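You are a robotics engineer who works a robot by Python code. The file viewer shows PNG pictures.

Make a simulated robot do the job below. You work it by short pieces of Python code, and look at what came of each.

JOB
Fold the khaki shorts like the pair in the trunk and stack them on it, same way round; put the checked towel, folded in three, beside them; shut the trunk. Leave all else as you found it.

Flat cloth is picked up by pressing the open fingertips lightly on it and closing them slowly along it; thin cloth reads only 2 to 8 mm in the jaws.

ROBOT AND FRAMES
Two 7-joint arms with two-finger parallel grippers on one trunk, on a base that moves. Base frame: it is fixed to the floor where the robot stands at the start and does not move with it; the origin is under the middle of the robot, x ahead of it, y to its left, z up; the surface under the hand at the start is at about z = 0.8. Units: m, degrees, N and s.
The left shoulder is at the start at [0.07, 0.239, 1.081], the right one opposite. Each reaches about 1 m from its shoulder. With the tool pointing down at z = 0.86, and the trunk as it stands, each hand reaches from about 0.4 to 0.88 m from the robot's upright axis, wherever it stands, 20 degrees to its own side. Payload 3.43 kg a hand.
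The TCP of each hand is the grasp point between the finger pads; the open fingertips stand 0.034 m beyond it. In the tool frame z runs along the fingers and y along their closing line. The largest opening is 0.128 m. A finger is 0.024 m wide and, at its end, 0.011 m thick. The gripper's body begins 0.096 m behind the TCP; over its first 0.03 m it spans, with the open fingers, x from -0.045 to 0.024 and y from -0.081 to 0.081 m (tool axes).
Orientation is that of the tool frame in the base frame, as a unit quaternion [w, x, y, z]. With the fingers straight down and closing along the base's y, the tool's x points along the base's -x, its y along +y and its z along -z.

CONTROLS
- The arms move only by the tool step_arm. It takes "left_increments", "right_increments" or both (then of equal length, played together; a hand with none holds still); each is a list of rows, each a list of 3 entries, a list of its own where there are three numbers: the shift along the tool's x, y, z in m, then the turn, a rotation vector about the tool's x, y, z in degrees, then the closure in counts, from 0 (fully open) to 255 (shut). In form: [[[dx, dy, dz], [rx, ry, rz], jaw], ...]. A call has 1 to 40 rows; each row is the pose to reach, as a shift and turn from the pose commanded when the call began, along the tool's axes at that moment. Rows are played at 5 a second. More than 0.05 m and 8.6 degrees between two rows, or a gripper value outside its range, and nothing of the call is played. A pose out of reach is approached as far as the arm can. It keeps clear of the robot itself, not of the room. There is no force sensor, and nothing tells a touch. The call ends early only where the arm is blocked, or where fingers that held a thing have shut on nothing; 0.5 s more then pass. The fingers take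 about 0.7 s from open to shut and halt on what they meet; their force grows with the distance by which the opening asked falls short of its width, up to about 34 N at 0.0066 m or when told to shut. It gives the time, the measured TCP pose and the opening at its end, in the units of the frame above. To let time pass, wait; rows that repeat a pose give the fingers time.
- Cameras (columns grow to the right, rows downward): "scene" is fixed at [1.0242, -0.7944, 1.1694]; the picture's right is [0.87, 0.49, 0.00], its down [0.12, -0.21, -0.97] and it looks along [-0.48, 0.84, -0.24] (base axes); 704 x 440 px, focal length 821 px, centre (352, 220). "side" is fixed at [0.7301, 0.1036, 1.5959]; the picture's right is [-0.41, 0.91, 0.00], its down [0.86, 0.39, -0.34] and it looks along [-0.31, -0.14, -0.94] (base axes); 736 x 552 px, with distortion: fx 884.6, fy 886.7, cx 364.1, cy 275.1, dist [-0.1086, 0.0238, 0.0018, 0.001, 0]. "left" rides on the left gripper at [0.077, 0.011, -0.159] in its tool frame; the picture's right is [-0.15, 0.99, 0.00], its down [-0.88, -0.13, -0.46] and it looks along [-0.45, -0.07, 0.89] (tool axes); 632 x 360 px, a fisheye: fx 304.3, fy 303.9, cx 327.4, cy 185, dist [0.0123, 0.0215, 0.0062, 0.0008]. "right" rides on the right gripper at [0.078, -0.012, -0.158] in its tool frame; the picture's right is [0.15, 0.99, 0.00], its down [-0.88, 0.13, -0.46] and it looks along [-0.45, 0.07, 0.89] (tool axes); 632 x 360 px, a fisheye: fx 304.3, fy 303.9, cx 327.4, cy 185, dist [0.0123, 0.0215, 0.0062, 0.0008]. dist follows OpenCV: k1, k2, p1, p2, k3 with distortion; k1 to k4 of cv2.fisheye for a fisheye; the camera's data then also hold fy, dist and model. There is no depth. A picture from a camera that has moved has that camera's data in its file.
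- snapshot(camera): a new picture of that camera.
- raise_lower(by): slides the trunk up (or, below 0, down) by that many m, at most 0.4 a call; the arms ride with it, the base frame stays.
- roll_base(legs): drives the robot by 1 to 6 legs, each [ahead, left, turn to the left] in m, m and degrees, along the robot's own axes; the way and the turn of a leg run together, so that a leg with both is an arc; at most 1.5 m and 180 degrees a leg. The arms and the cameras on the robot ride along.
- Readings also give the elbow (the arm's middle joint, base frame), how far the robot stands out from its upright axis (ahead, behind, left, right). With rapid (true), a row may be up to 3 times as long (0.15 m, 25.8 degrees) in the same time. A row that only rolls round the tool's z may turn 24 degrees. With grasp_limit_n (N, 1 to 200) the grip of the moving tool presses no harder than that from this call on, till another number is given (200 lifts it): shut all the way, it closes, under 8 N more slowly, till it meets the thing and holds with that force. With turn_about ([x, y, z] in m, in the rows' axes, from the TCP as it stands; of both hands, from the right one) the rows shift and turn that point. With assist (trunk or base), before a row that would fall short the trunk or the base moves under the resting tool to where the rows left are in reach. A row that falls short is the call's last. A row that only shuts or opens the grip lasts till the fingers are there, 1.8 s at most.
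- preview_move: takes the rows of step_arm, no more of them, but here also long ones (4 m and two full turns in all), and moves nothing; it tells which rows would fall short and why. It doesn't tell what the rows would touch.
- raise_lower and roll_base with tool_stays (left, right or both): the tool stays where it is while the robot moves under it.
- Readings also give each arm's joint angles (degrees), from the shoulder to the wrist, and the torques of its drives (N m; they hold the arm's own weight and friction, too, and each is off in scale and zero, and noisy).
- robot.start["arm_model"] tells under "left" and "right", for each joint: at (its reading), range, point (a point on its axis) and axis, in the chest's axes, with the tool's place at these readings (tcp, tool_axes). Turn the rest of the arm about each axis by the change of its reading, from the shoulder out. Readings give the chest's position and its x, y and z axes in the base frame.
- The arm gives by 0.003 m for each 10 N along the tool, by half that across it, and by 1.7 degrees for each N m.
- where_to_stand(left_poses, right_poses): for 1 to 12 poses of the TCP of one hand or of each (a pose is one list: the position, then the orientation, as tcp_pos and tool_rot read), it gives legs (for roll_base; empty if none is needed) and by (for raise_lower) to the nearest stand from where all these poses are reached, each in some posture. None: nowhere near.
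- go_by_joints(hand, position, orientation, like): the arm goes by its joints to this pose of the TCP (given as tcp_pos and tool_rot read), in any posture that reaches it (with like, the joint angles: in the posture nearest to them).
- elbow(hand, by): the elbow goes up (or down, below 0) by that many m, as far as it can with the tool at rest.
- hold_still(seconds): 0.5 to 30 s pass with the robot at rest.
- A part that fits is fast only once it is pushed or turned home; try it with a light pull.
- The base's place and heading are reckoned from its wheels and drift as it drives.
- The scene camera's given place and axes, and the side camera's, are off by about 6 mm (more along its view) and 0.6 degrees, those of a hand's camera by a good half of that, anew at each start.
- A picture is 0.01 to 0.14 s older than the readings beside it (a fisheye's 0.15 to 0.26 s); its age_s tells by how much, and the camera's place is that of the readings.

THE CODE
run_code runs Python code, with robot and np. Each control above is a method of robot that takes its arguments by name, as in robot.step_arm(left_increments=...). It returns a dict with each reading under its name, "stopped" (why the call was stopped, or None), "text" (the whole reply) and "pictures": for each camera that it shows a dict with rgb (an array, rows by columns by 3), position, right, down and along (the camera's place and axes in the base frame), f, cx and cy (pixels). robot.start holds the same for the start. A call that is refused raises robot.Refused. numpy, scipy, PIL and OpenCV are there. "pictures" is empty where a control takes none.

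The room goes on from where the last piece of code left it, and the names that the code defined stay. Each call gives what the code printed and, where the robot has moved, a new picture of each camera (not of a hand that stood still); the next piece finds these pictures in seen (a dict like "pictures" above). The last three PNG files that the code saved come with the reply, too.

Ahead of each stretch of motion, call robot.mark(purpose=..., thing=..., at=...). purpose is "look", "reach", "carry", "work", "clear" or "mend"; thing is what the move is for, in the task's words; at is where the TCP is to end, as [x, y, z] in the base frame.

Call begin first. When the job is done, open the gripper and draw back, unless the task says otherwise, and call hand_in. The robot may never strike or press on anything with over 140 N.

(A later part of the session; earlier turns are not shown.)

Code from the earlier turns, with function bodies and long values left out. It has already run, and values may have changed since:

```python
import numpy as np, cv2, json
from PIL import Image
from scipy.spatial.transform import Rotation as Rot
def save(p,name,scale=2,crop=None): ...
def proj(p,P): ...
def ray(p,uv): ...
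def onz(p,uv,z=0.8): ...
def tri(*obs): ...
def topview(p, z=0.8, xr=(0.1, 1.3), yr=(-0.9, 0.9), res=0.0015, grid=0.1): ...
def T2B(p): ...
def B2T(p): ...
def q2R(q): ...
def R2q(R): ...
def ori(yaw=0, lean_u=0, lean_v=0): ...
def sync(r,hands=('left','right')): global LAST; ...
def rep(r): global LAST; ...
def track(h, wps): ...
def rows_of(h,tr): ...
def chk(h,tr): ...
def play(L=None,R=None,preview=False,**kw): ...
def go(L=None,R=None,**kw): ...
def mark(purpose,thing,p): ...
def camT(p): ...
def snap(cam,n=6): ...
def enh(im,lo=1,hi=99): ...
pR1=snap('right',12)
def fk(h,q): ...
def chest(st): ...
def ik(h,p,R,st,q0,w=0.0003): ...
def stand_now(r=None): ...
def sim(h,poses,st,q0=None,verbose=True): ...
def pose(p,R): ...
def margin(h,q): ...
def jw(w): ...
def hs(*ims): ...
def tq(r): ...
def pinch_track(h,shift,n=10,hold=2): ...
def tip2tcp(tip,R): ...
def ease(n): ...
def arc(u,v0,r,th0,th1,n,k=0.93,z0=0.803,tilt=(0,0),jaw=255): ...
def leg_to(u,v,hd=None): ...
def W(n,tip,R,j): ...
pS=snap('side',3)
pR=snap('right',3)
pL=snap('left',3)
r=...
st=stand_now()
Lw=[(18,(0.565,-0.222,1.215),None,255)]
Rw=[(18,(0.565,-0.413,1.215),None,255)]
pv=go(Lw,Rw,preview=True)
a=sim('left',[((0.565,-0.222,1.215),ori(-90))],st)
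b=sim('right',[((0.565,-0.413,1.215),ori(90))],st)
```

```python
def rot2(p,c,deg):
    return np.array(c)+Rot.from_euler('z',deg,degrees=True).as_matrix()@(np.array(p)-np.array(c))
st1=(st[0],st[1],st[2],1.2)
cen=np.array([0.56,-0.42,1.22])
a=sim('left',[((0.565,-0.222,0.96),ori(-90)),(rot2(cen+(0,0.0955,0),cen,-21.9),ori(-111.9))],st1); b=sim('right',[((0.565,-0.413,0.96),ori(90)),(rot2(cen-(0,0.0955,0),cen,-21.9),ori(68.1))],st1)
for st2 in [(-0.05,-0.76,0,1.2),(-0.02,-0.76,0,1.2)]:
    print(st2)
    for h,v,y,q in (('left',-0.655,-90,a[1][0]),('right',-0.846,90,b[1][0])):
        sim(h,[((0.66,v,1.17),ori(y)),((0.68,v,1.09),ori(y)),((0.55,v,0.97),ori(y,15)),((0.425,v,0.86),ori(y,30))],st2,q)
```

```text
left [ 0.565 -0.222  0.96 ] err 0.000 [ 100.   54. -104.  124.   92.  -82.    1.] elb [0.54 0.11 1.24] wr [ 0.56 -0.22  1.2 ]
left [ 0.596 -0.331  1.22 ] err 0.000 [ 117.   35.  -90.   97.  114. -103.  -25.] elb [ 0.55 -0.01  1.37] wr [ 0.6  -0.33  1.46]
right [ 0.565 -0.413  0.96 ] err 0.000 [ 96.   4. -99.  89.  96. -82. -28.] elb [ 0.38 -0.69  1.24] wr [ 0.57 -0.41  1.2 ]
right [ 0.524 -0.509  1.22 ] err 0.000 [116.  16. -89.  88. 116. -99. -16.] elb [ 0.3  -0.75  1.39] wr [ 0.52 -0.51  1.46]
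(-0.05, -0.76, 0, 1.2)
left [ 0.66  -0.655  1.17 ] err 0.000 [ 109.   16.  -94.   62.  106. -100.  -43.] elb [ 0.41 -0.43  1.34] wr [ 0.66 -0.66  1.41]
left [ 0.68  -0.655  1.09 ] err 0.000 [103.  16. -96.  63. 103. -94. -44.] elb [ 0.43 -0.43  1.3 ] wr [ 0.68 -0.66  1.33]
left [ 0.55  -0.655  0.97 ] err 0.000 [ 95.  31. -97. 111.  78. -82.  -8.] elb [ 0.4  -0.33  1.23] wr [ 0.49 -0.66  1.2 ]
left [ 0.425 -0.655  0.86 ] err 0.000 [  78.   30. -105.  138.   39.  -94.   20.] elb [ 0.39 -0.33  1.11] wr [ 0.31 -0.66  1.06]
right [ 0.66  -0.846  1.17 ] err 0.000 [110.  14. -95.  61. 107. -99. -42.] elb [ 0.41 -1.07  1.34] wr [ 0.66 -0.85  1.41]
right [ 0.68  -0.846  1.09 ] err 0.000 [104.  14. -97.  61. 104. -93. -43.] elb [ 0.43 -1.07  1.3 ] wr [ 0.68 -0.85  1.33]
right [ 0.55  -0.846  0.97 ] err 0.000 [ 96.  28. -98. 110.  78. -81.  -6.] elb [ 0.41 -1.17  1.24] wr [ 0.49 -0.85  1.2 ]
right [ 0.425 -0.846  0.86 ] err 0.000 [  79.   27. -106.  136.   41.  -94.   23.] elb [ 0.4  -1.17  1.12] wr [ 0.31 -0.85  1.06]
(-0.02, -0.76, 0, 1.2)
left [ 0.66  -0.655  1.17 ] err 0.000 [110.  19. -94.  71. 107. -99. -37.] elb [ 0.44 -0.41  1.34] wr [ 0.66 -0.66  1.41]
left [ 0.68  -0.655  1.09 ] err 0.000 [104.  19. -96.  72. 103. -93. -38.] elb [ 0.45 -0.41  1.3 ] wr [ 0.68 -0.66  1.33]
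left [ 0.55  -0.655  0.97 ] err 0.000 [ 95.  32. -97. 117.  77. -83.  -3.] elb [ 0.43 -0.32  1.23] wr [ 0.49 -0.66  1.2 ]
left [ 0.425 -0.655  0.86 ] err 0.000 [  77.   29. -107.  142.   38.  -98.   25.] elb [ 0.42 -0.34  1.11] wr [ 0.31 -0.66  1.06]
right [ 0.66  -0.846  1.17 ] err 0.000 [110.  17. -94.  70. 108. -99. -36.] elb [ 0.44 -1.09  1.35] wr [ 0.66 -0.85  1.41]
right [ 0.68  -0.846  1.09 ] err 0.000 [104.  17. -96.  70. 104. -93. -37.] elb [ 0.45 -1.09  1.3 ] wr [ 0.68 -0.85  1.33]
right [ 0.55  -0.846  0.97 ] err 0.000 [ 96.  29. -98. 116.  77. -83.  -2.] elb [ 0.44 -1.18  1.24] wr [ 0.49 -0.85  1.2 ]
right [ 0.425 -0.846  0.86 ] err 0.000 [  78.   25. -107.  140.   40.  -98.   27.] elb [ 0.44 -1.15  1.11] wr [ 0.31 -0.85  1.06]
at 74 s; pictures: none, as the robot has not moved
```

```python
def after_base(r,hands=('left','right')):
    sync(r,hands); rep(r)
mark('carry','khaki shorts',(0.524,-0.509,1.22))
r=robot.raise_lower(by=0.12); after_base(r)
def pair_track(wps,half=0.0955,yl=-90,yr=90,jaw=255):
    # wps: (n, centre TCP, yaw, lean_u)
    L=[];R=[]
    for n,c,yaw,lean in wps:
        c=np.array(c,float); Z=Rot.from_euler('z',yaw,degrees=True).as_matrix()
        L.append((n,c+Z@[0,half,0],Z@ori(yl,lean),jaw)); R.append((n,c-Z@[0,half,0],Z@ori(yr,lean),jaw))
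    return L,R
Lw,Rw=pair_track([(5,(0.565,-0.32,1.07),0,0),(5,(0.563,-0.36,1.17),-10,0),(5,(0.56,-0.42,1.22),-21.9,0)])
pv=go(Lw,Rw,preview=True)
if 'every row' in pv['text']: r=go(Lw,Rw)
```

```text
t 76.6 stopped None base [0.1123, -0.2626, -0.2] chest z 1.2002
  left uvz [ 0.5647 -0.2221  0.9551] err [0. 0. 0.] 0.0 deg w 0.0082 q [101.0, 53.7, -105.2, 125.1, 91.4, -81.1, 2.3] elb [0.54 0.11 1.25]
  right uvz [ 0.5652 -0.4128  0.9546] err [0. 0. 0.] 0.0 deg w 0.0074 q [96.2, 4.8, -99.2, 90.7, 95.8, -81.0, -26.9] elb [ 0.38 -0.7   1.24]
{'left': (np.float64(0.0242), np.float64(2.4)), 'right': (np.float64(0.0243), np.float64(2.4))} 15
every row is in reach
t 80.1 stopped None base [0.1123, -0.2626, -0.2] chest z 1.2013
  left uvz [ 0.5953 -0.3316  1.2203] err [-0.0003 -0.0002  0.0003] 0.4 deg w 0.0082 q [118.3, 35.2, -90.6, 98.3, 115.3, -101.7, -24.1] elb [ 0.54 -0.    1.38]
  right uvz [ 0.5233 -0.5082  1.2215] err [-0.0011  0.0004  0.0015] 0.2 deg w 0.0074 q [117.1, 16.3, -88.5, 89.4, 115.9, -99.0, -14.5] elb [ 0.3  -0.75  1.39]
at 80 s; pictures: scene, right, left, side
```

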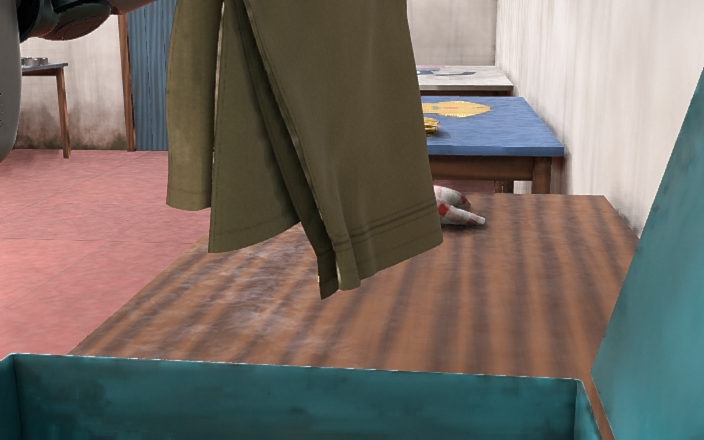

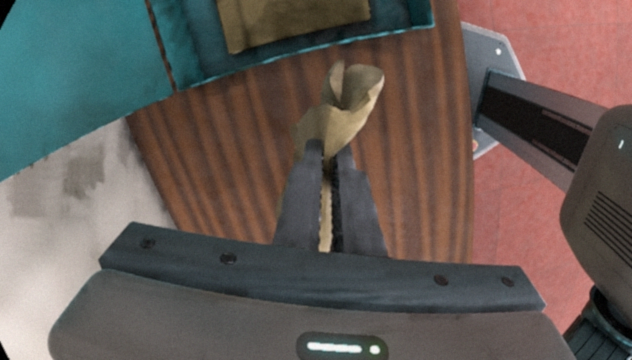

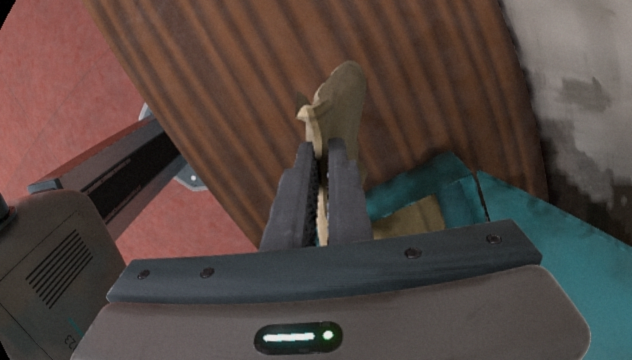

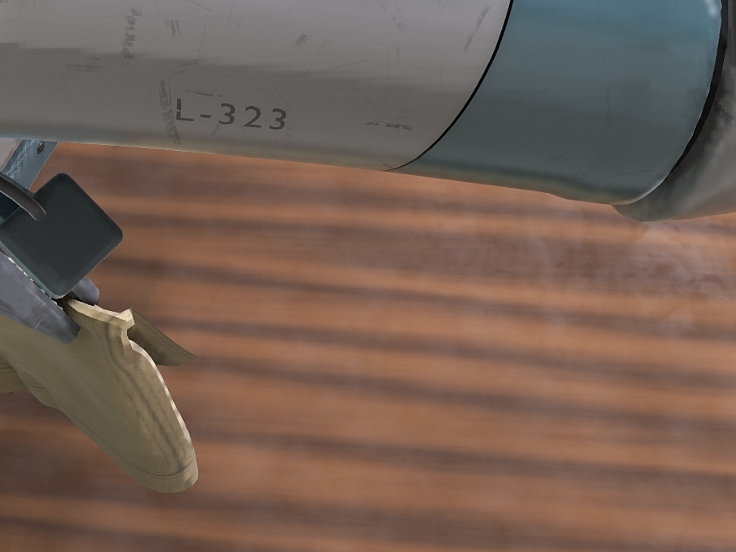

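```python
pC=snap('scene',2)
def onplane(p,uv,P,n):
    d=ray(p,uv)[0]; t=((np.array(P)-p['position'])@np.array(n))/(d@np.array(n)); return p['position']+t*d
nrm=(np.cos(np.radians(-21.9)),np.sin(np.radians(-21.9)),0)
for n,uv in dict(w1=(322,298),w2=(345,290),wfold=(441,243),hem1=(212,253),hem2=(170,207)).items(): print(n,onplane(pC,uv,(0.56,-0.42,1),nrm))
print('wfold',tri((pC,(441,243)),(snap('side',1),(190,488))))
lg=leg_to(-0.055,-0.765,0); print(lg)
low=onplane(pC,(322,298),(0.56,-0.42,1),nrm)[2]
if low>0.928:
    mark('carry','khaki shorts',(0.50,-0.79,1.22))
    r=robot.roll_base(legs=[lg]); after_base(r)
    pR=snap('right',4); pL=snap('left',4); save(pR,'r.png',2); save(pL,'l.png',2)
```

```text
w1 [ 0.5437 -0.4605  0.9323]
w2 [ 0.5584 -0.424   0.9277]
wfold [ 0.6387 -0.2243  0.9187]
hem1 [ 0.4904 -0.5931  1.0093]
hem2 [ 0.4758 -0.6294  1.0498]
wfold (array([ 0.6459, -0.3042,  0.9406]), [0.0055, 0.0055])
[0.030150103296959323, -0.48553137357259013, 21.9]
t 85.8 stopped None base [0.2356, -0.7338, 21.9] chest z 1.2013
  left uvz [ 0.5102 -0.5905  1.2207] err [0. 0. 0.] 0.0 deg w 0.0082 q [118.2, 35.2, -90.5, 98.2, 115.4, -101.8, -24.8] elb [ 0.34 -0.31  1.38]
  right uvz [ 0.5094 -0.7811  1.2214] err [0. 0. 0.] 0.0 deg w 0.0074 q [117.1, 16.3, -88.6, 89.3, 115.9, -98.9, -14.1] elb [ 0.39 -1.09  1.39]
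at 87 s; pictures: scene, right, left, side, r.png, l.png
```

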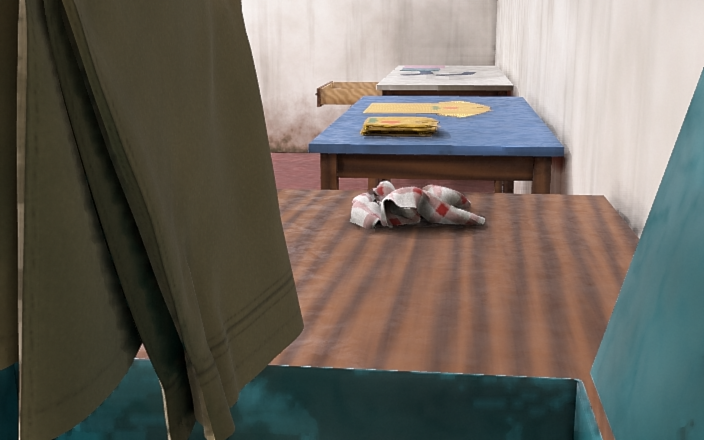

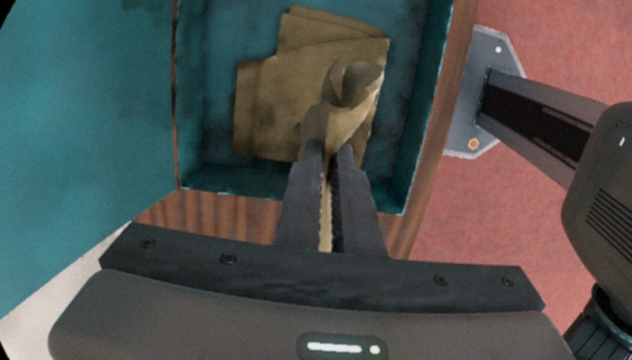

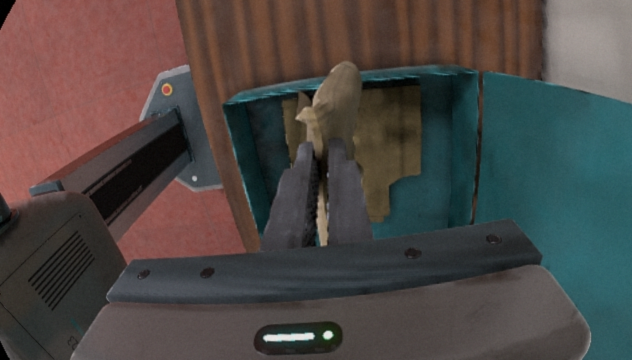

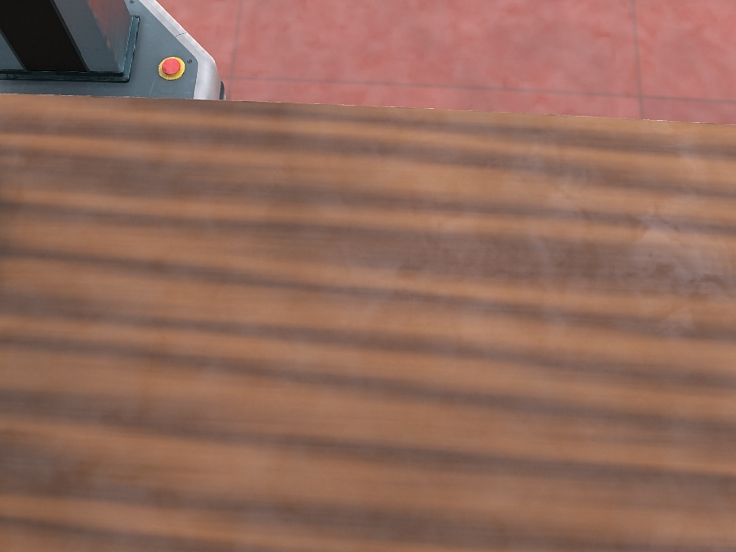

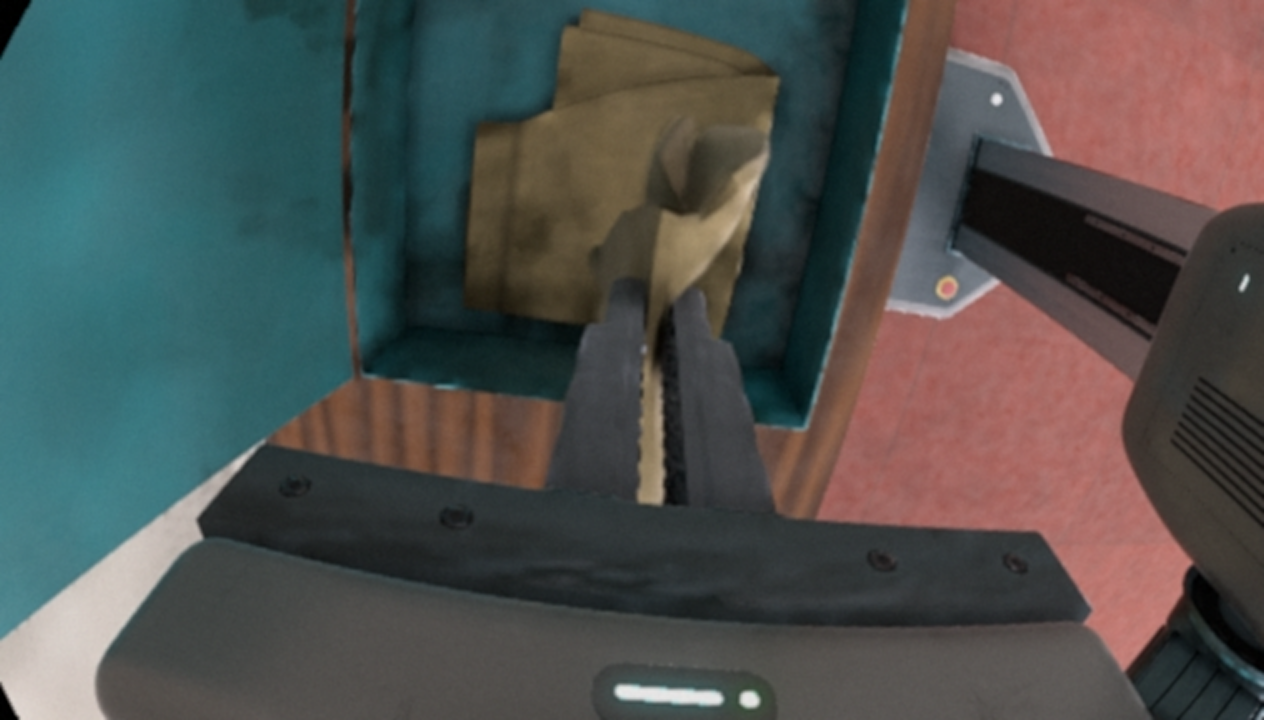

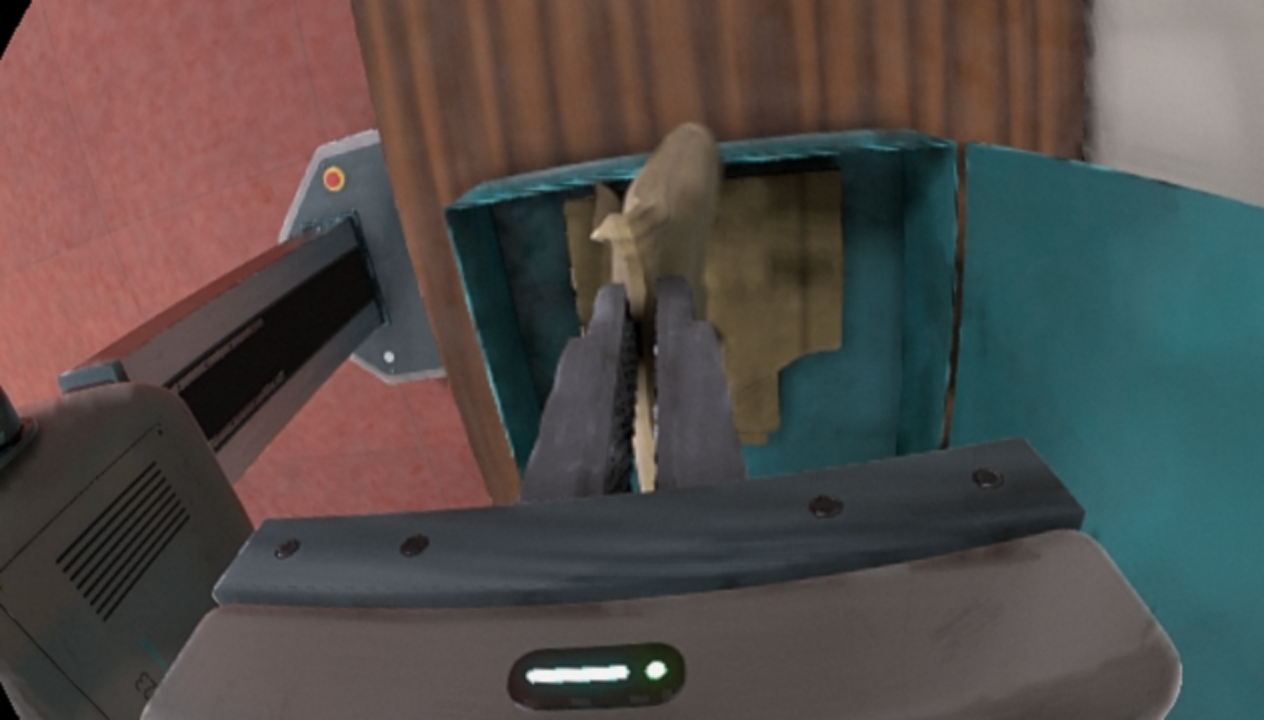

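```python
pC=snap('scene',3)
pR4,pL4=pR,pL
print('waist L',tri((pR,(232.5,152.5)),(pL,(419.5,85))))
print('waist R',tri((pR,(238.5,62)),(pL,(420,174.5))))
print('hem outer low',tri((pR,(292,5)),(pL,(382,221))))
print('box FL',tri((pR,(403,214)),(pL,(223,105))),'box BL',tri((pR,(181,187.5)),(pL,(478,72))))
print('fold near L',onz(pL,(282,101),0.815),'fold near R',onz(pR,(389.5,38.5),0.815))
print('hang wfold',tri((pC,(303,328)),(pL,(346,62))))
Image.fromarray(hs(*[topview(p,0.812,(0.3,0.85),(-1.0,-0.5),0.0008,0.05) for p in (pR1,pR,pL)])).save('s.png')
```

```text
waist L (array([ 0.6838, -0.6168,  0.8095]), [0.0008, 0.0008])
waist R (array([ 0.6762, -0.803 ,  0.8185]), [0.002, 0.002])
hem outer low (array([ 0.5904, -0.9168,  0.8042]), [0.0029, 0.0029])
box FL (array([ 0.3412, -0.5821,  0.9138]), [0.0009, 0.0009]) box BL (array([ 0.7536, -0.5824,  0.9196]), [0.0008, 0.0008])
fold near L [ 0.4203 -0.6116  0.815 ] fold near R [ 0.4113 -0.8815  0.815 ]
hang wfold (array([ 0.5434, -0.5474,  0.9391]), [0.0007, 0.0007])
at 88 s; pictures: s.png
```

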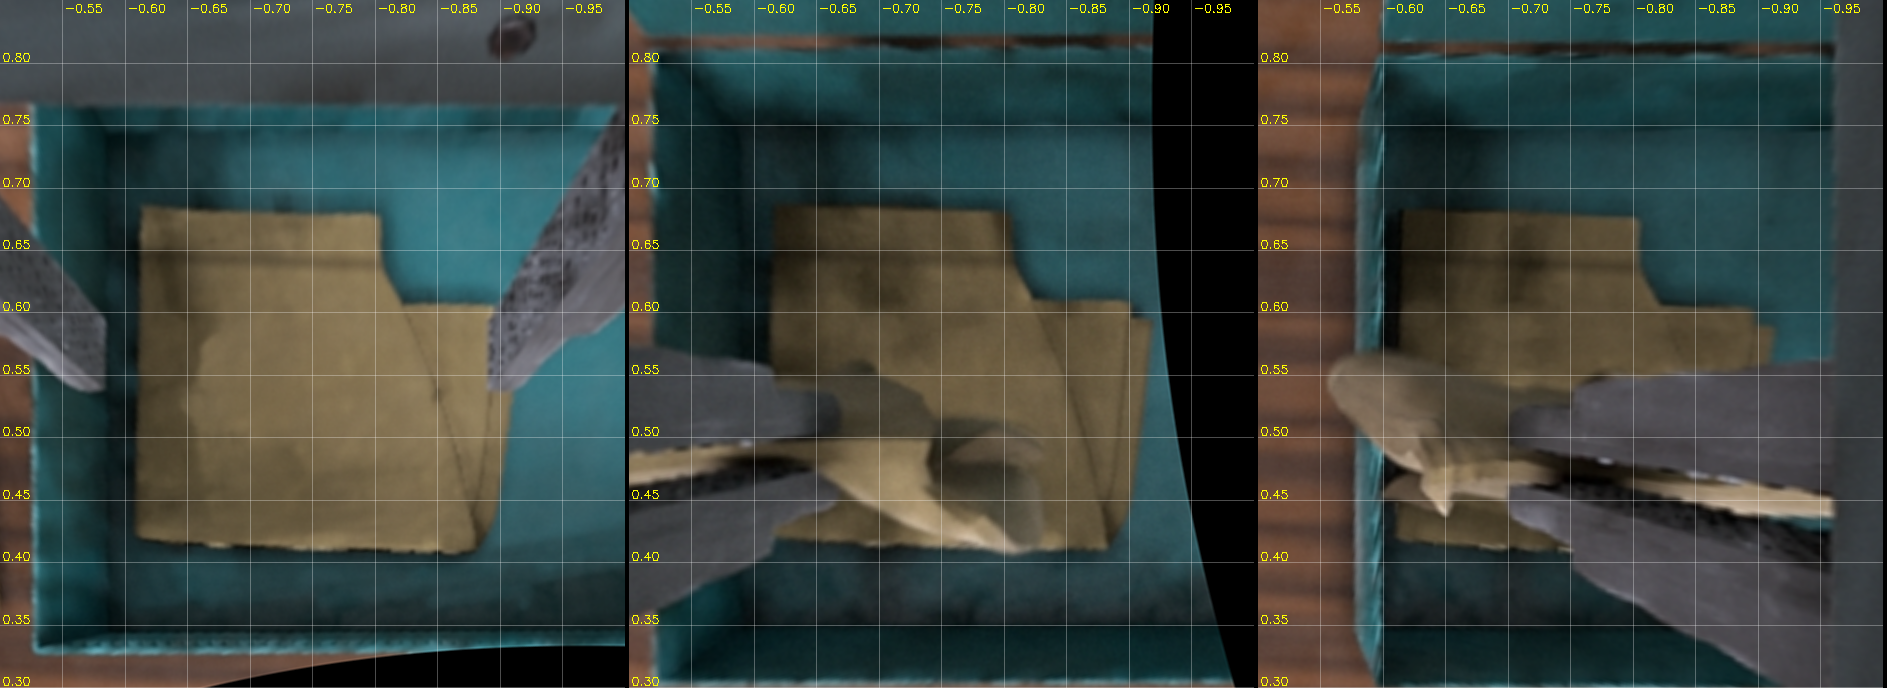

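```python
a=onplane(pC,(591,375),(0,-0.58,0),(0,1,0)); b=onplane(pC,(704,68),(0,-0.58,0),(0,1,0)); print(a,b,'lean from upright',np.degrees(np.arctan2(b[0]-a[0],b[2]-a[2])))
def pt(n,u,z,lean,v=-0.7525,yaw=-1.2):
    return (n,tip2tcp((u,v,z),ori(0,lean)),yaw,lean)
Lw,Rw=pair_track([pt(7,0.63,1.175,7,-0.745,-1),pt(7,0.70,1.085,18)])
L2,R2=pair_track([pt(7,0.62,0.985,28),pt(12,0.432,0.835,30)])
pv=go(Lw+L2,Rw+R2,preview=True)
if 'every row' in pv['text']:
    mark('carry','khaki shorts',Rw[-1][1])
    r=go(Lw,Rw)
    pR=snap('right',4); pL=snap('left',4); save(pR,'r.png',3,(130,0,530,260)); save(pL,'l.png',3,(130,0,530,260))
```

```text
[ 0.751  -0.58    0.9286] [ 0.8042 -0.58    1.1364] lean from upright 14.3506239709985
{'left': (np.float64(0.0234), np.float64(1.6)), 'right': (np.float64(0.0231), np.float64(1.6))} 33
every row is in reach
t 91.4 stopped None base [0.2356, -0.7338, 21.9] chest z 1.2009
  left uvz [ 0.6907 -0.6575  1.1176] err [-0.0007 -0.0005  0.0003] 0.3 deg w 0.0082 q [107.5, 22.9, -96.4, 81.3, 90.5, -83.2, -32.9] elb [ 0.41 -0.39  1.32]
  right uvz [ 0.6873 -0.8478  1.1178] err [-0.0002  0.0002  0.0005] 0.2 deg w 0.007 q [107.4, 20.1, -96.1, 80.6, 90.2, -84.1, -28.2] elb [ 0.41 -1.12  1.32]
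at 93 s; pictures: scene, right, left, side, r.png, l.png
```

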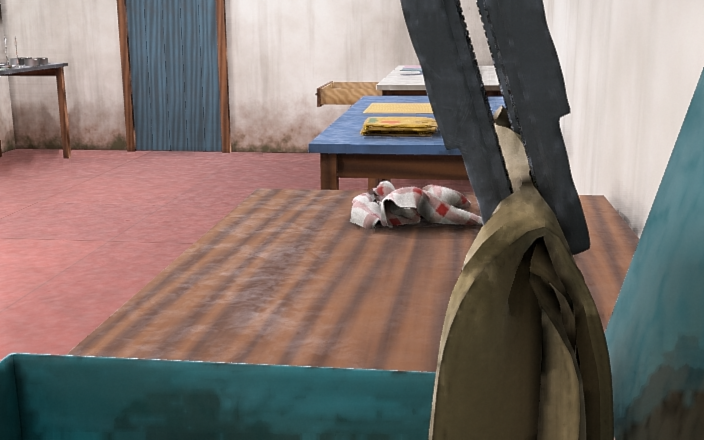

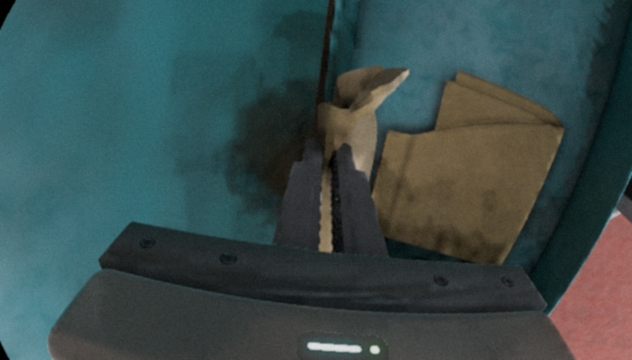

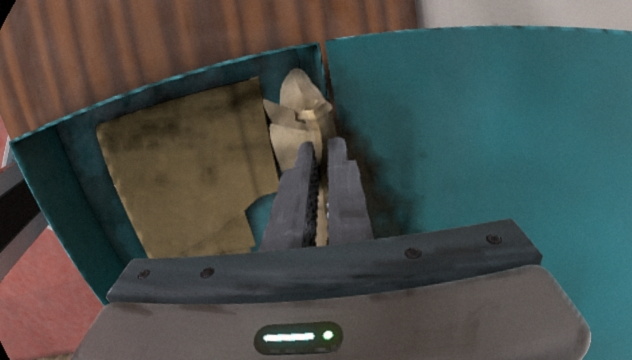

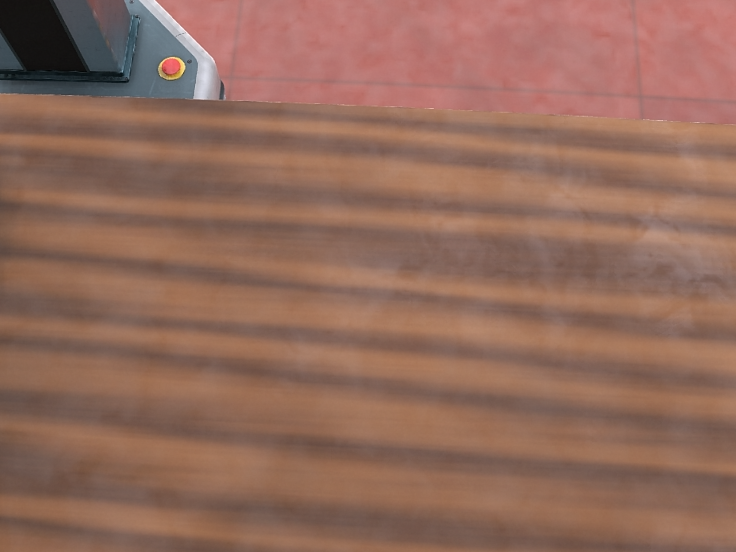

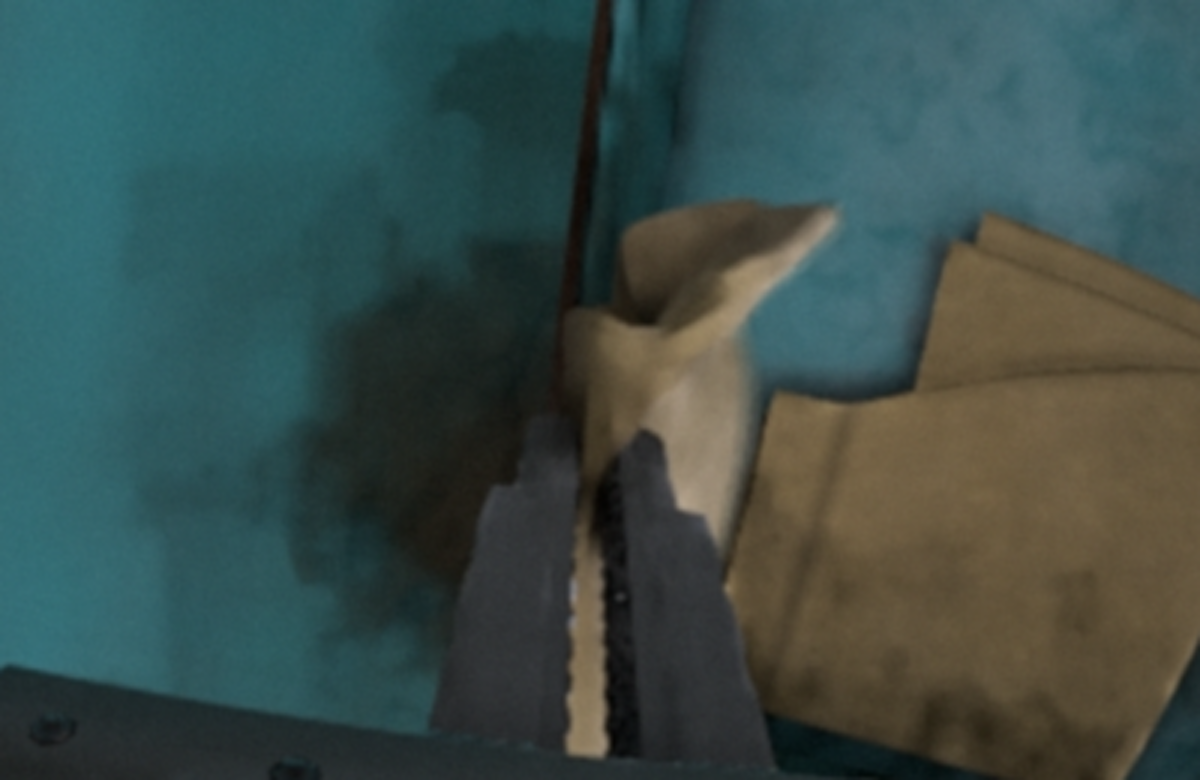

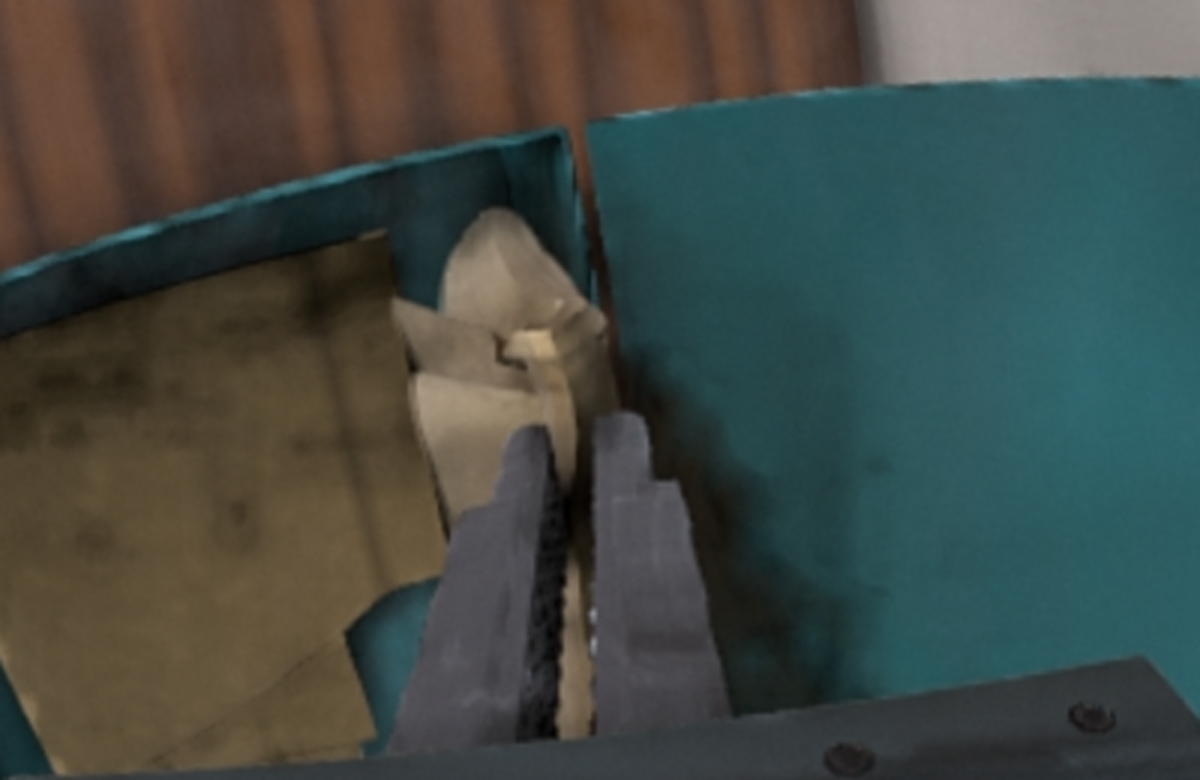

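```python
Lw,Rw=pair_track([pt(3,0.685,1.055,22),pt(6,0.612,0.985,30)])
mark('carry','khaki shorts',Rw[-1][1])
r=go(Lw,Rw)
pR=snap('right',4); pL=snap('left',4); save(enh(pR['rgb'][0:260,130:560]),'r.png',3); save(enh(pL['rgb'][0:260,100:530]),'l.png',3)
Image.fromarray(hs(*[topview(p,0.815,(0.3,0.85),(-1.0,-0.5),0.0008,0.05) for p in (pR,pL)])).save('s.png')
```

```text
t 95.3 stopped None base [0.2356, -0.7338, 21.9] chest z 1.2015
  left uvz [ 0.5971 -0.6568  1.0144] err [ 0.0001  0.0002 -0.    ] 0.2 deg w 0.0078 q [102.2, 31.3, -102.6, 114.5, 66.5, -76.5, -3.6] elb [ 0.39 -0.33  1.28]
  right uvz [ 0.5928 -0.8479  1.0153] err [-0.0002  0.0001  0.0009] 0.5 deg w 0.007 q [102.7, 27.3, -102.8, 113.5, 67.2, -78.3, 1.9] elb [ 0.41 -1.17  1.28]
at 96 s; pictures: scene, right, left, side, r.png, l.png, s.png
```

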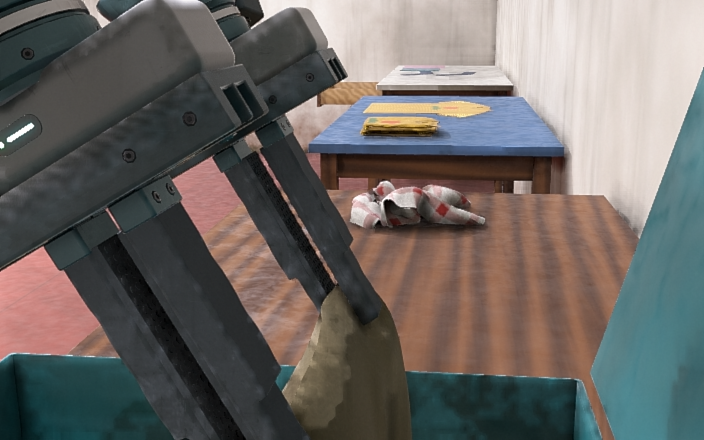

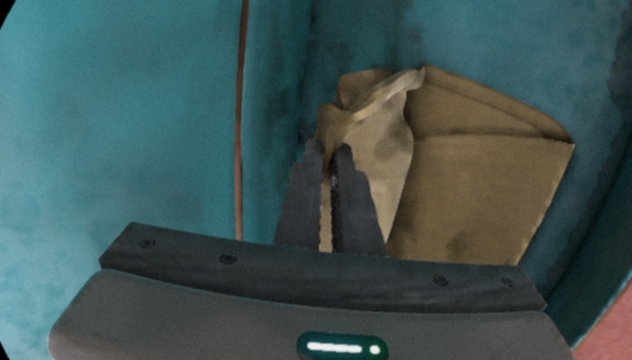

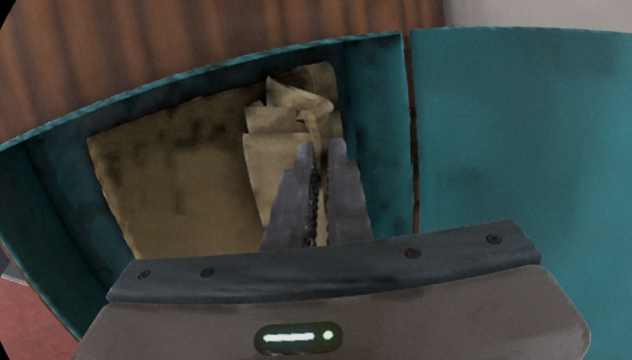

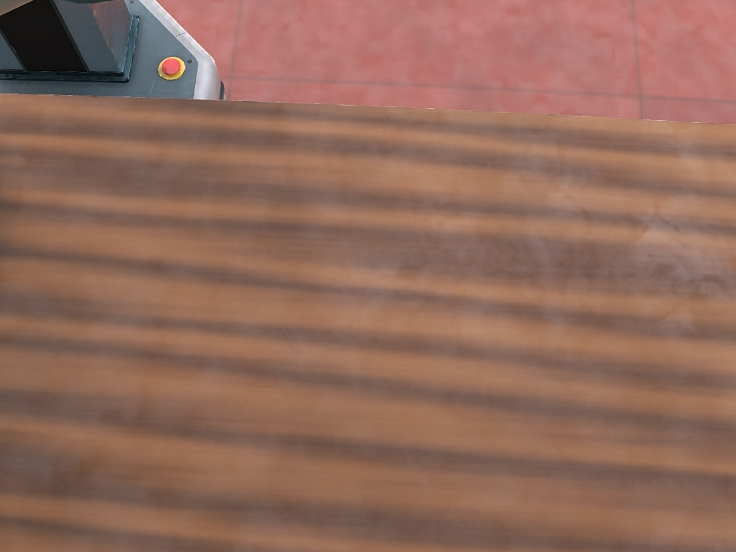

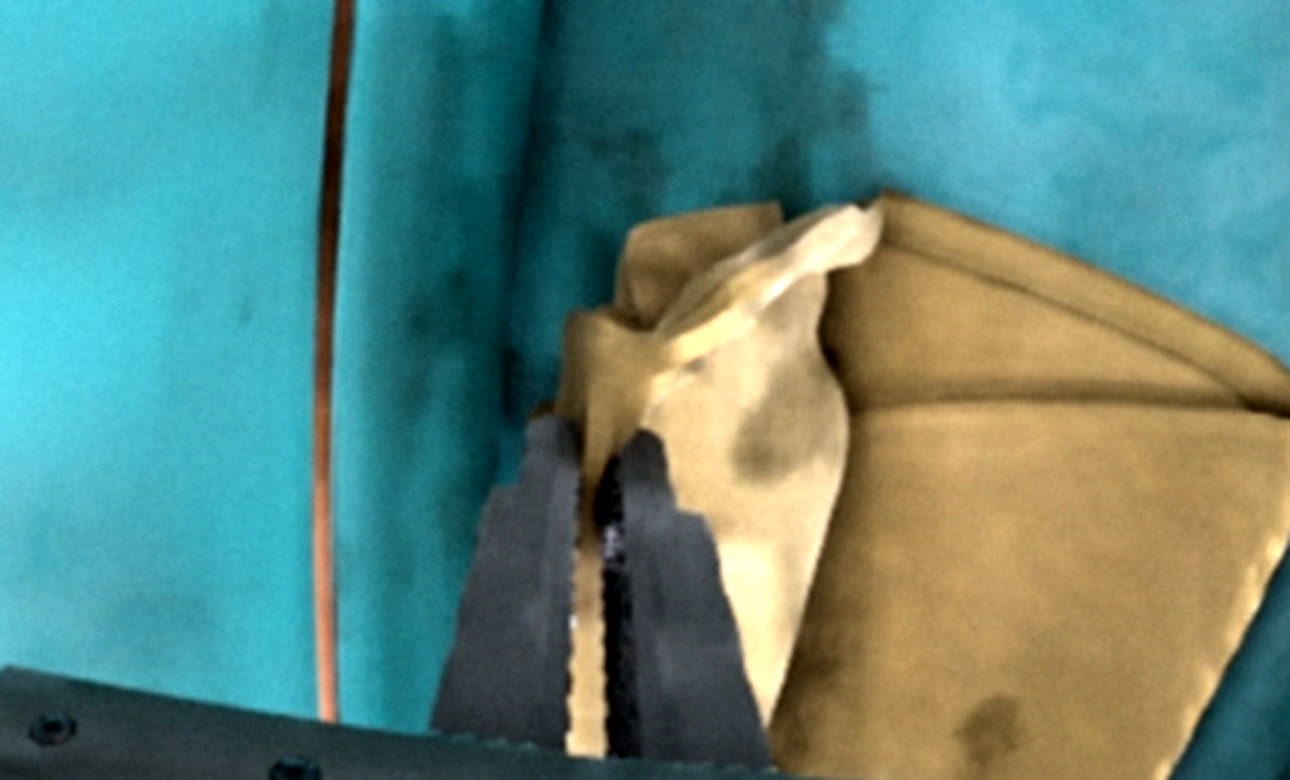

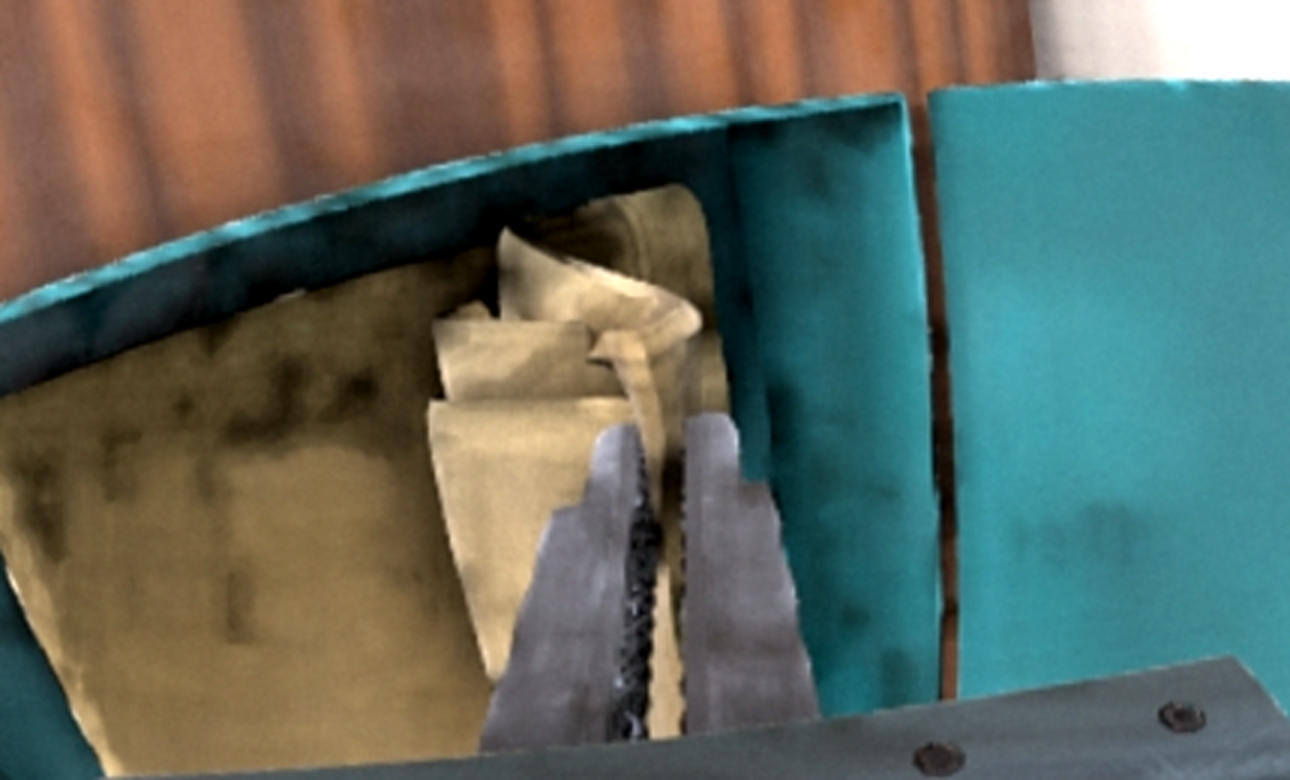

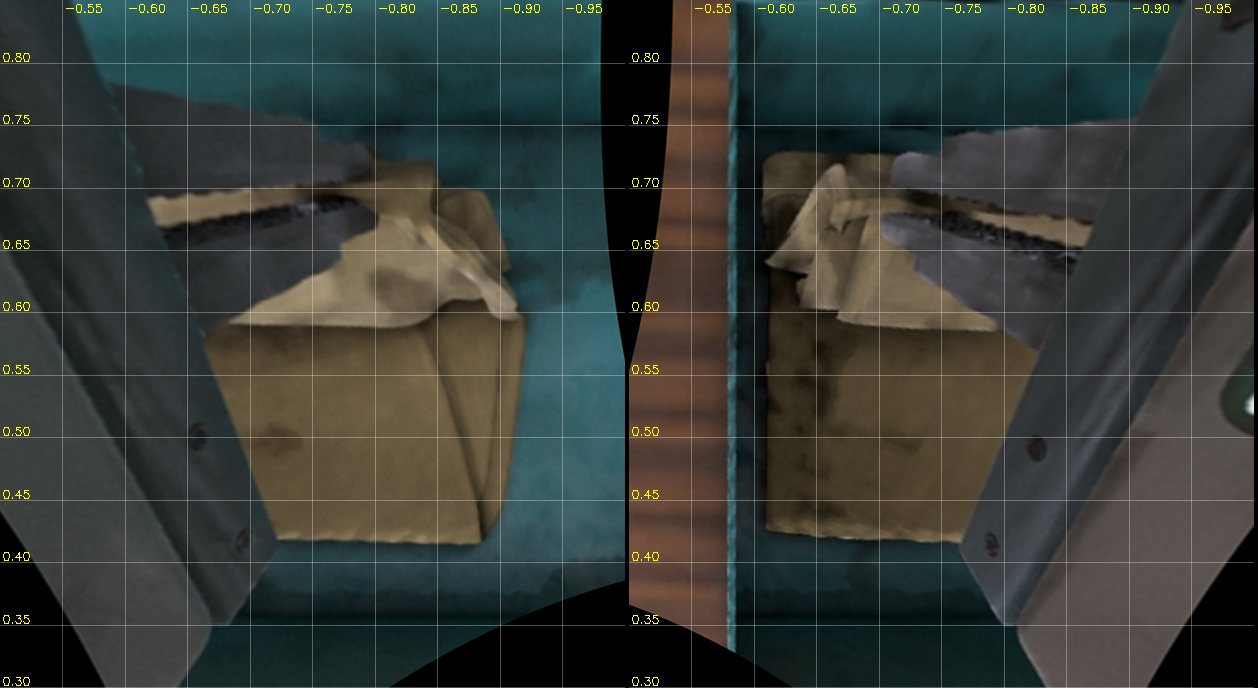

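```python
Lw,Rw=pair_track([pt(4,0.57,0.979,30),pt(3,0.538,0.96,30),pt(3,0.50,0.922,30),pt(3,0.463,0.877,30),pt(3,0.44,0.848,30)])
pv=go(Lw,Rw,preview=True)
if 'every row' in pv['text']:
    mark('carry','khaki shorts',Rw[-1][1])
    r=go(Lw,Rw)
    pR=snap('right',4); pL=snap('left',4); save(enh(pR['rgb'][0:260,60:490]),'r.png',3); save(enh(pL['rgb'][0:260,160:590]),'l.png',3)
    Image.fromarray(hs(*[topview(p,0.82,(0.3,0.85),(-1.0,-0.5),0.0008,0.05) for p in (pR,pL)])).save('s.png')
```

```text
{'left': (np.float64(0.0206), np.float64(0.0)), 'right': (np.float64(0.0206), np.float64(0.0))} 16
every row is in reach
t 99.8 stopped None base [0.2356, -0.7338, 21.9] chest z 1.2012
  left uvz [ 0.4251 -0.6567  0.878 ] err [0.0001 0.0003 0.0006] 0.1 deg w 0.0078 q [87.8, 29.0, -112.8, 140.0, 42.5, -89.1, 26.0] elb [ 0.41 -0.35  1.17]
  right uvz [ 0.4211 -0.8475  0.8781] err [0.0001 0.0004 0.0007] 0.1 deg w 0.007 q [88.8, 22.9, -113.4, 138.4, 44.9, -91.2, 32.7] elb [ 0.42 -1.14  1.18]
at 100 s; pictures: scene, right, left, side, r.png, l.png, s.png
```

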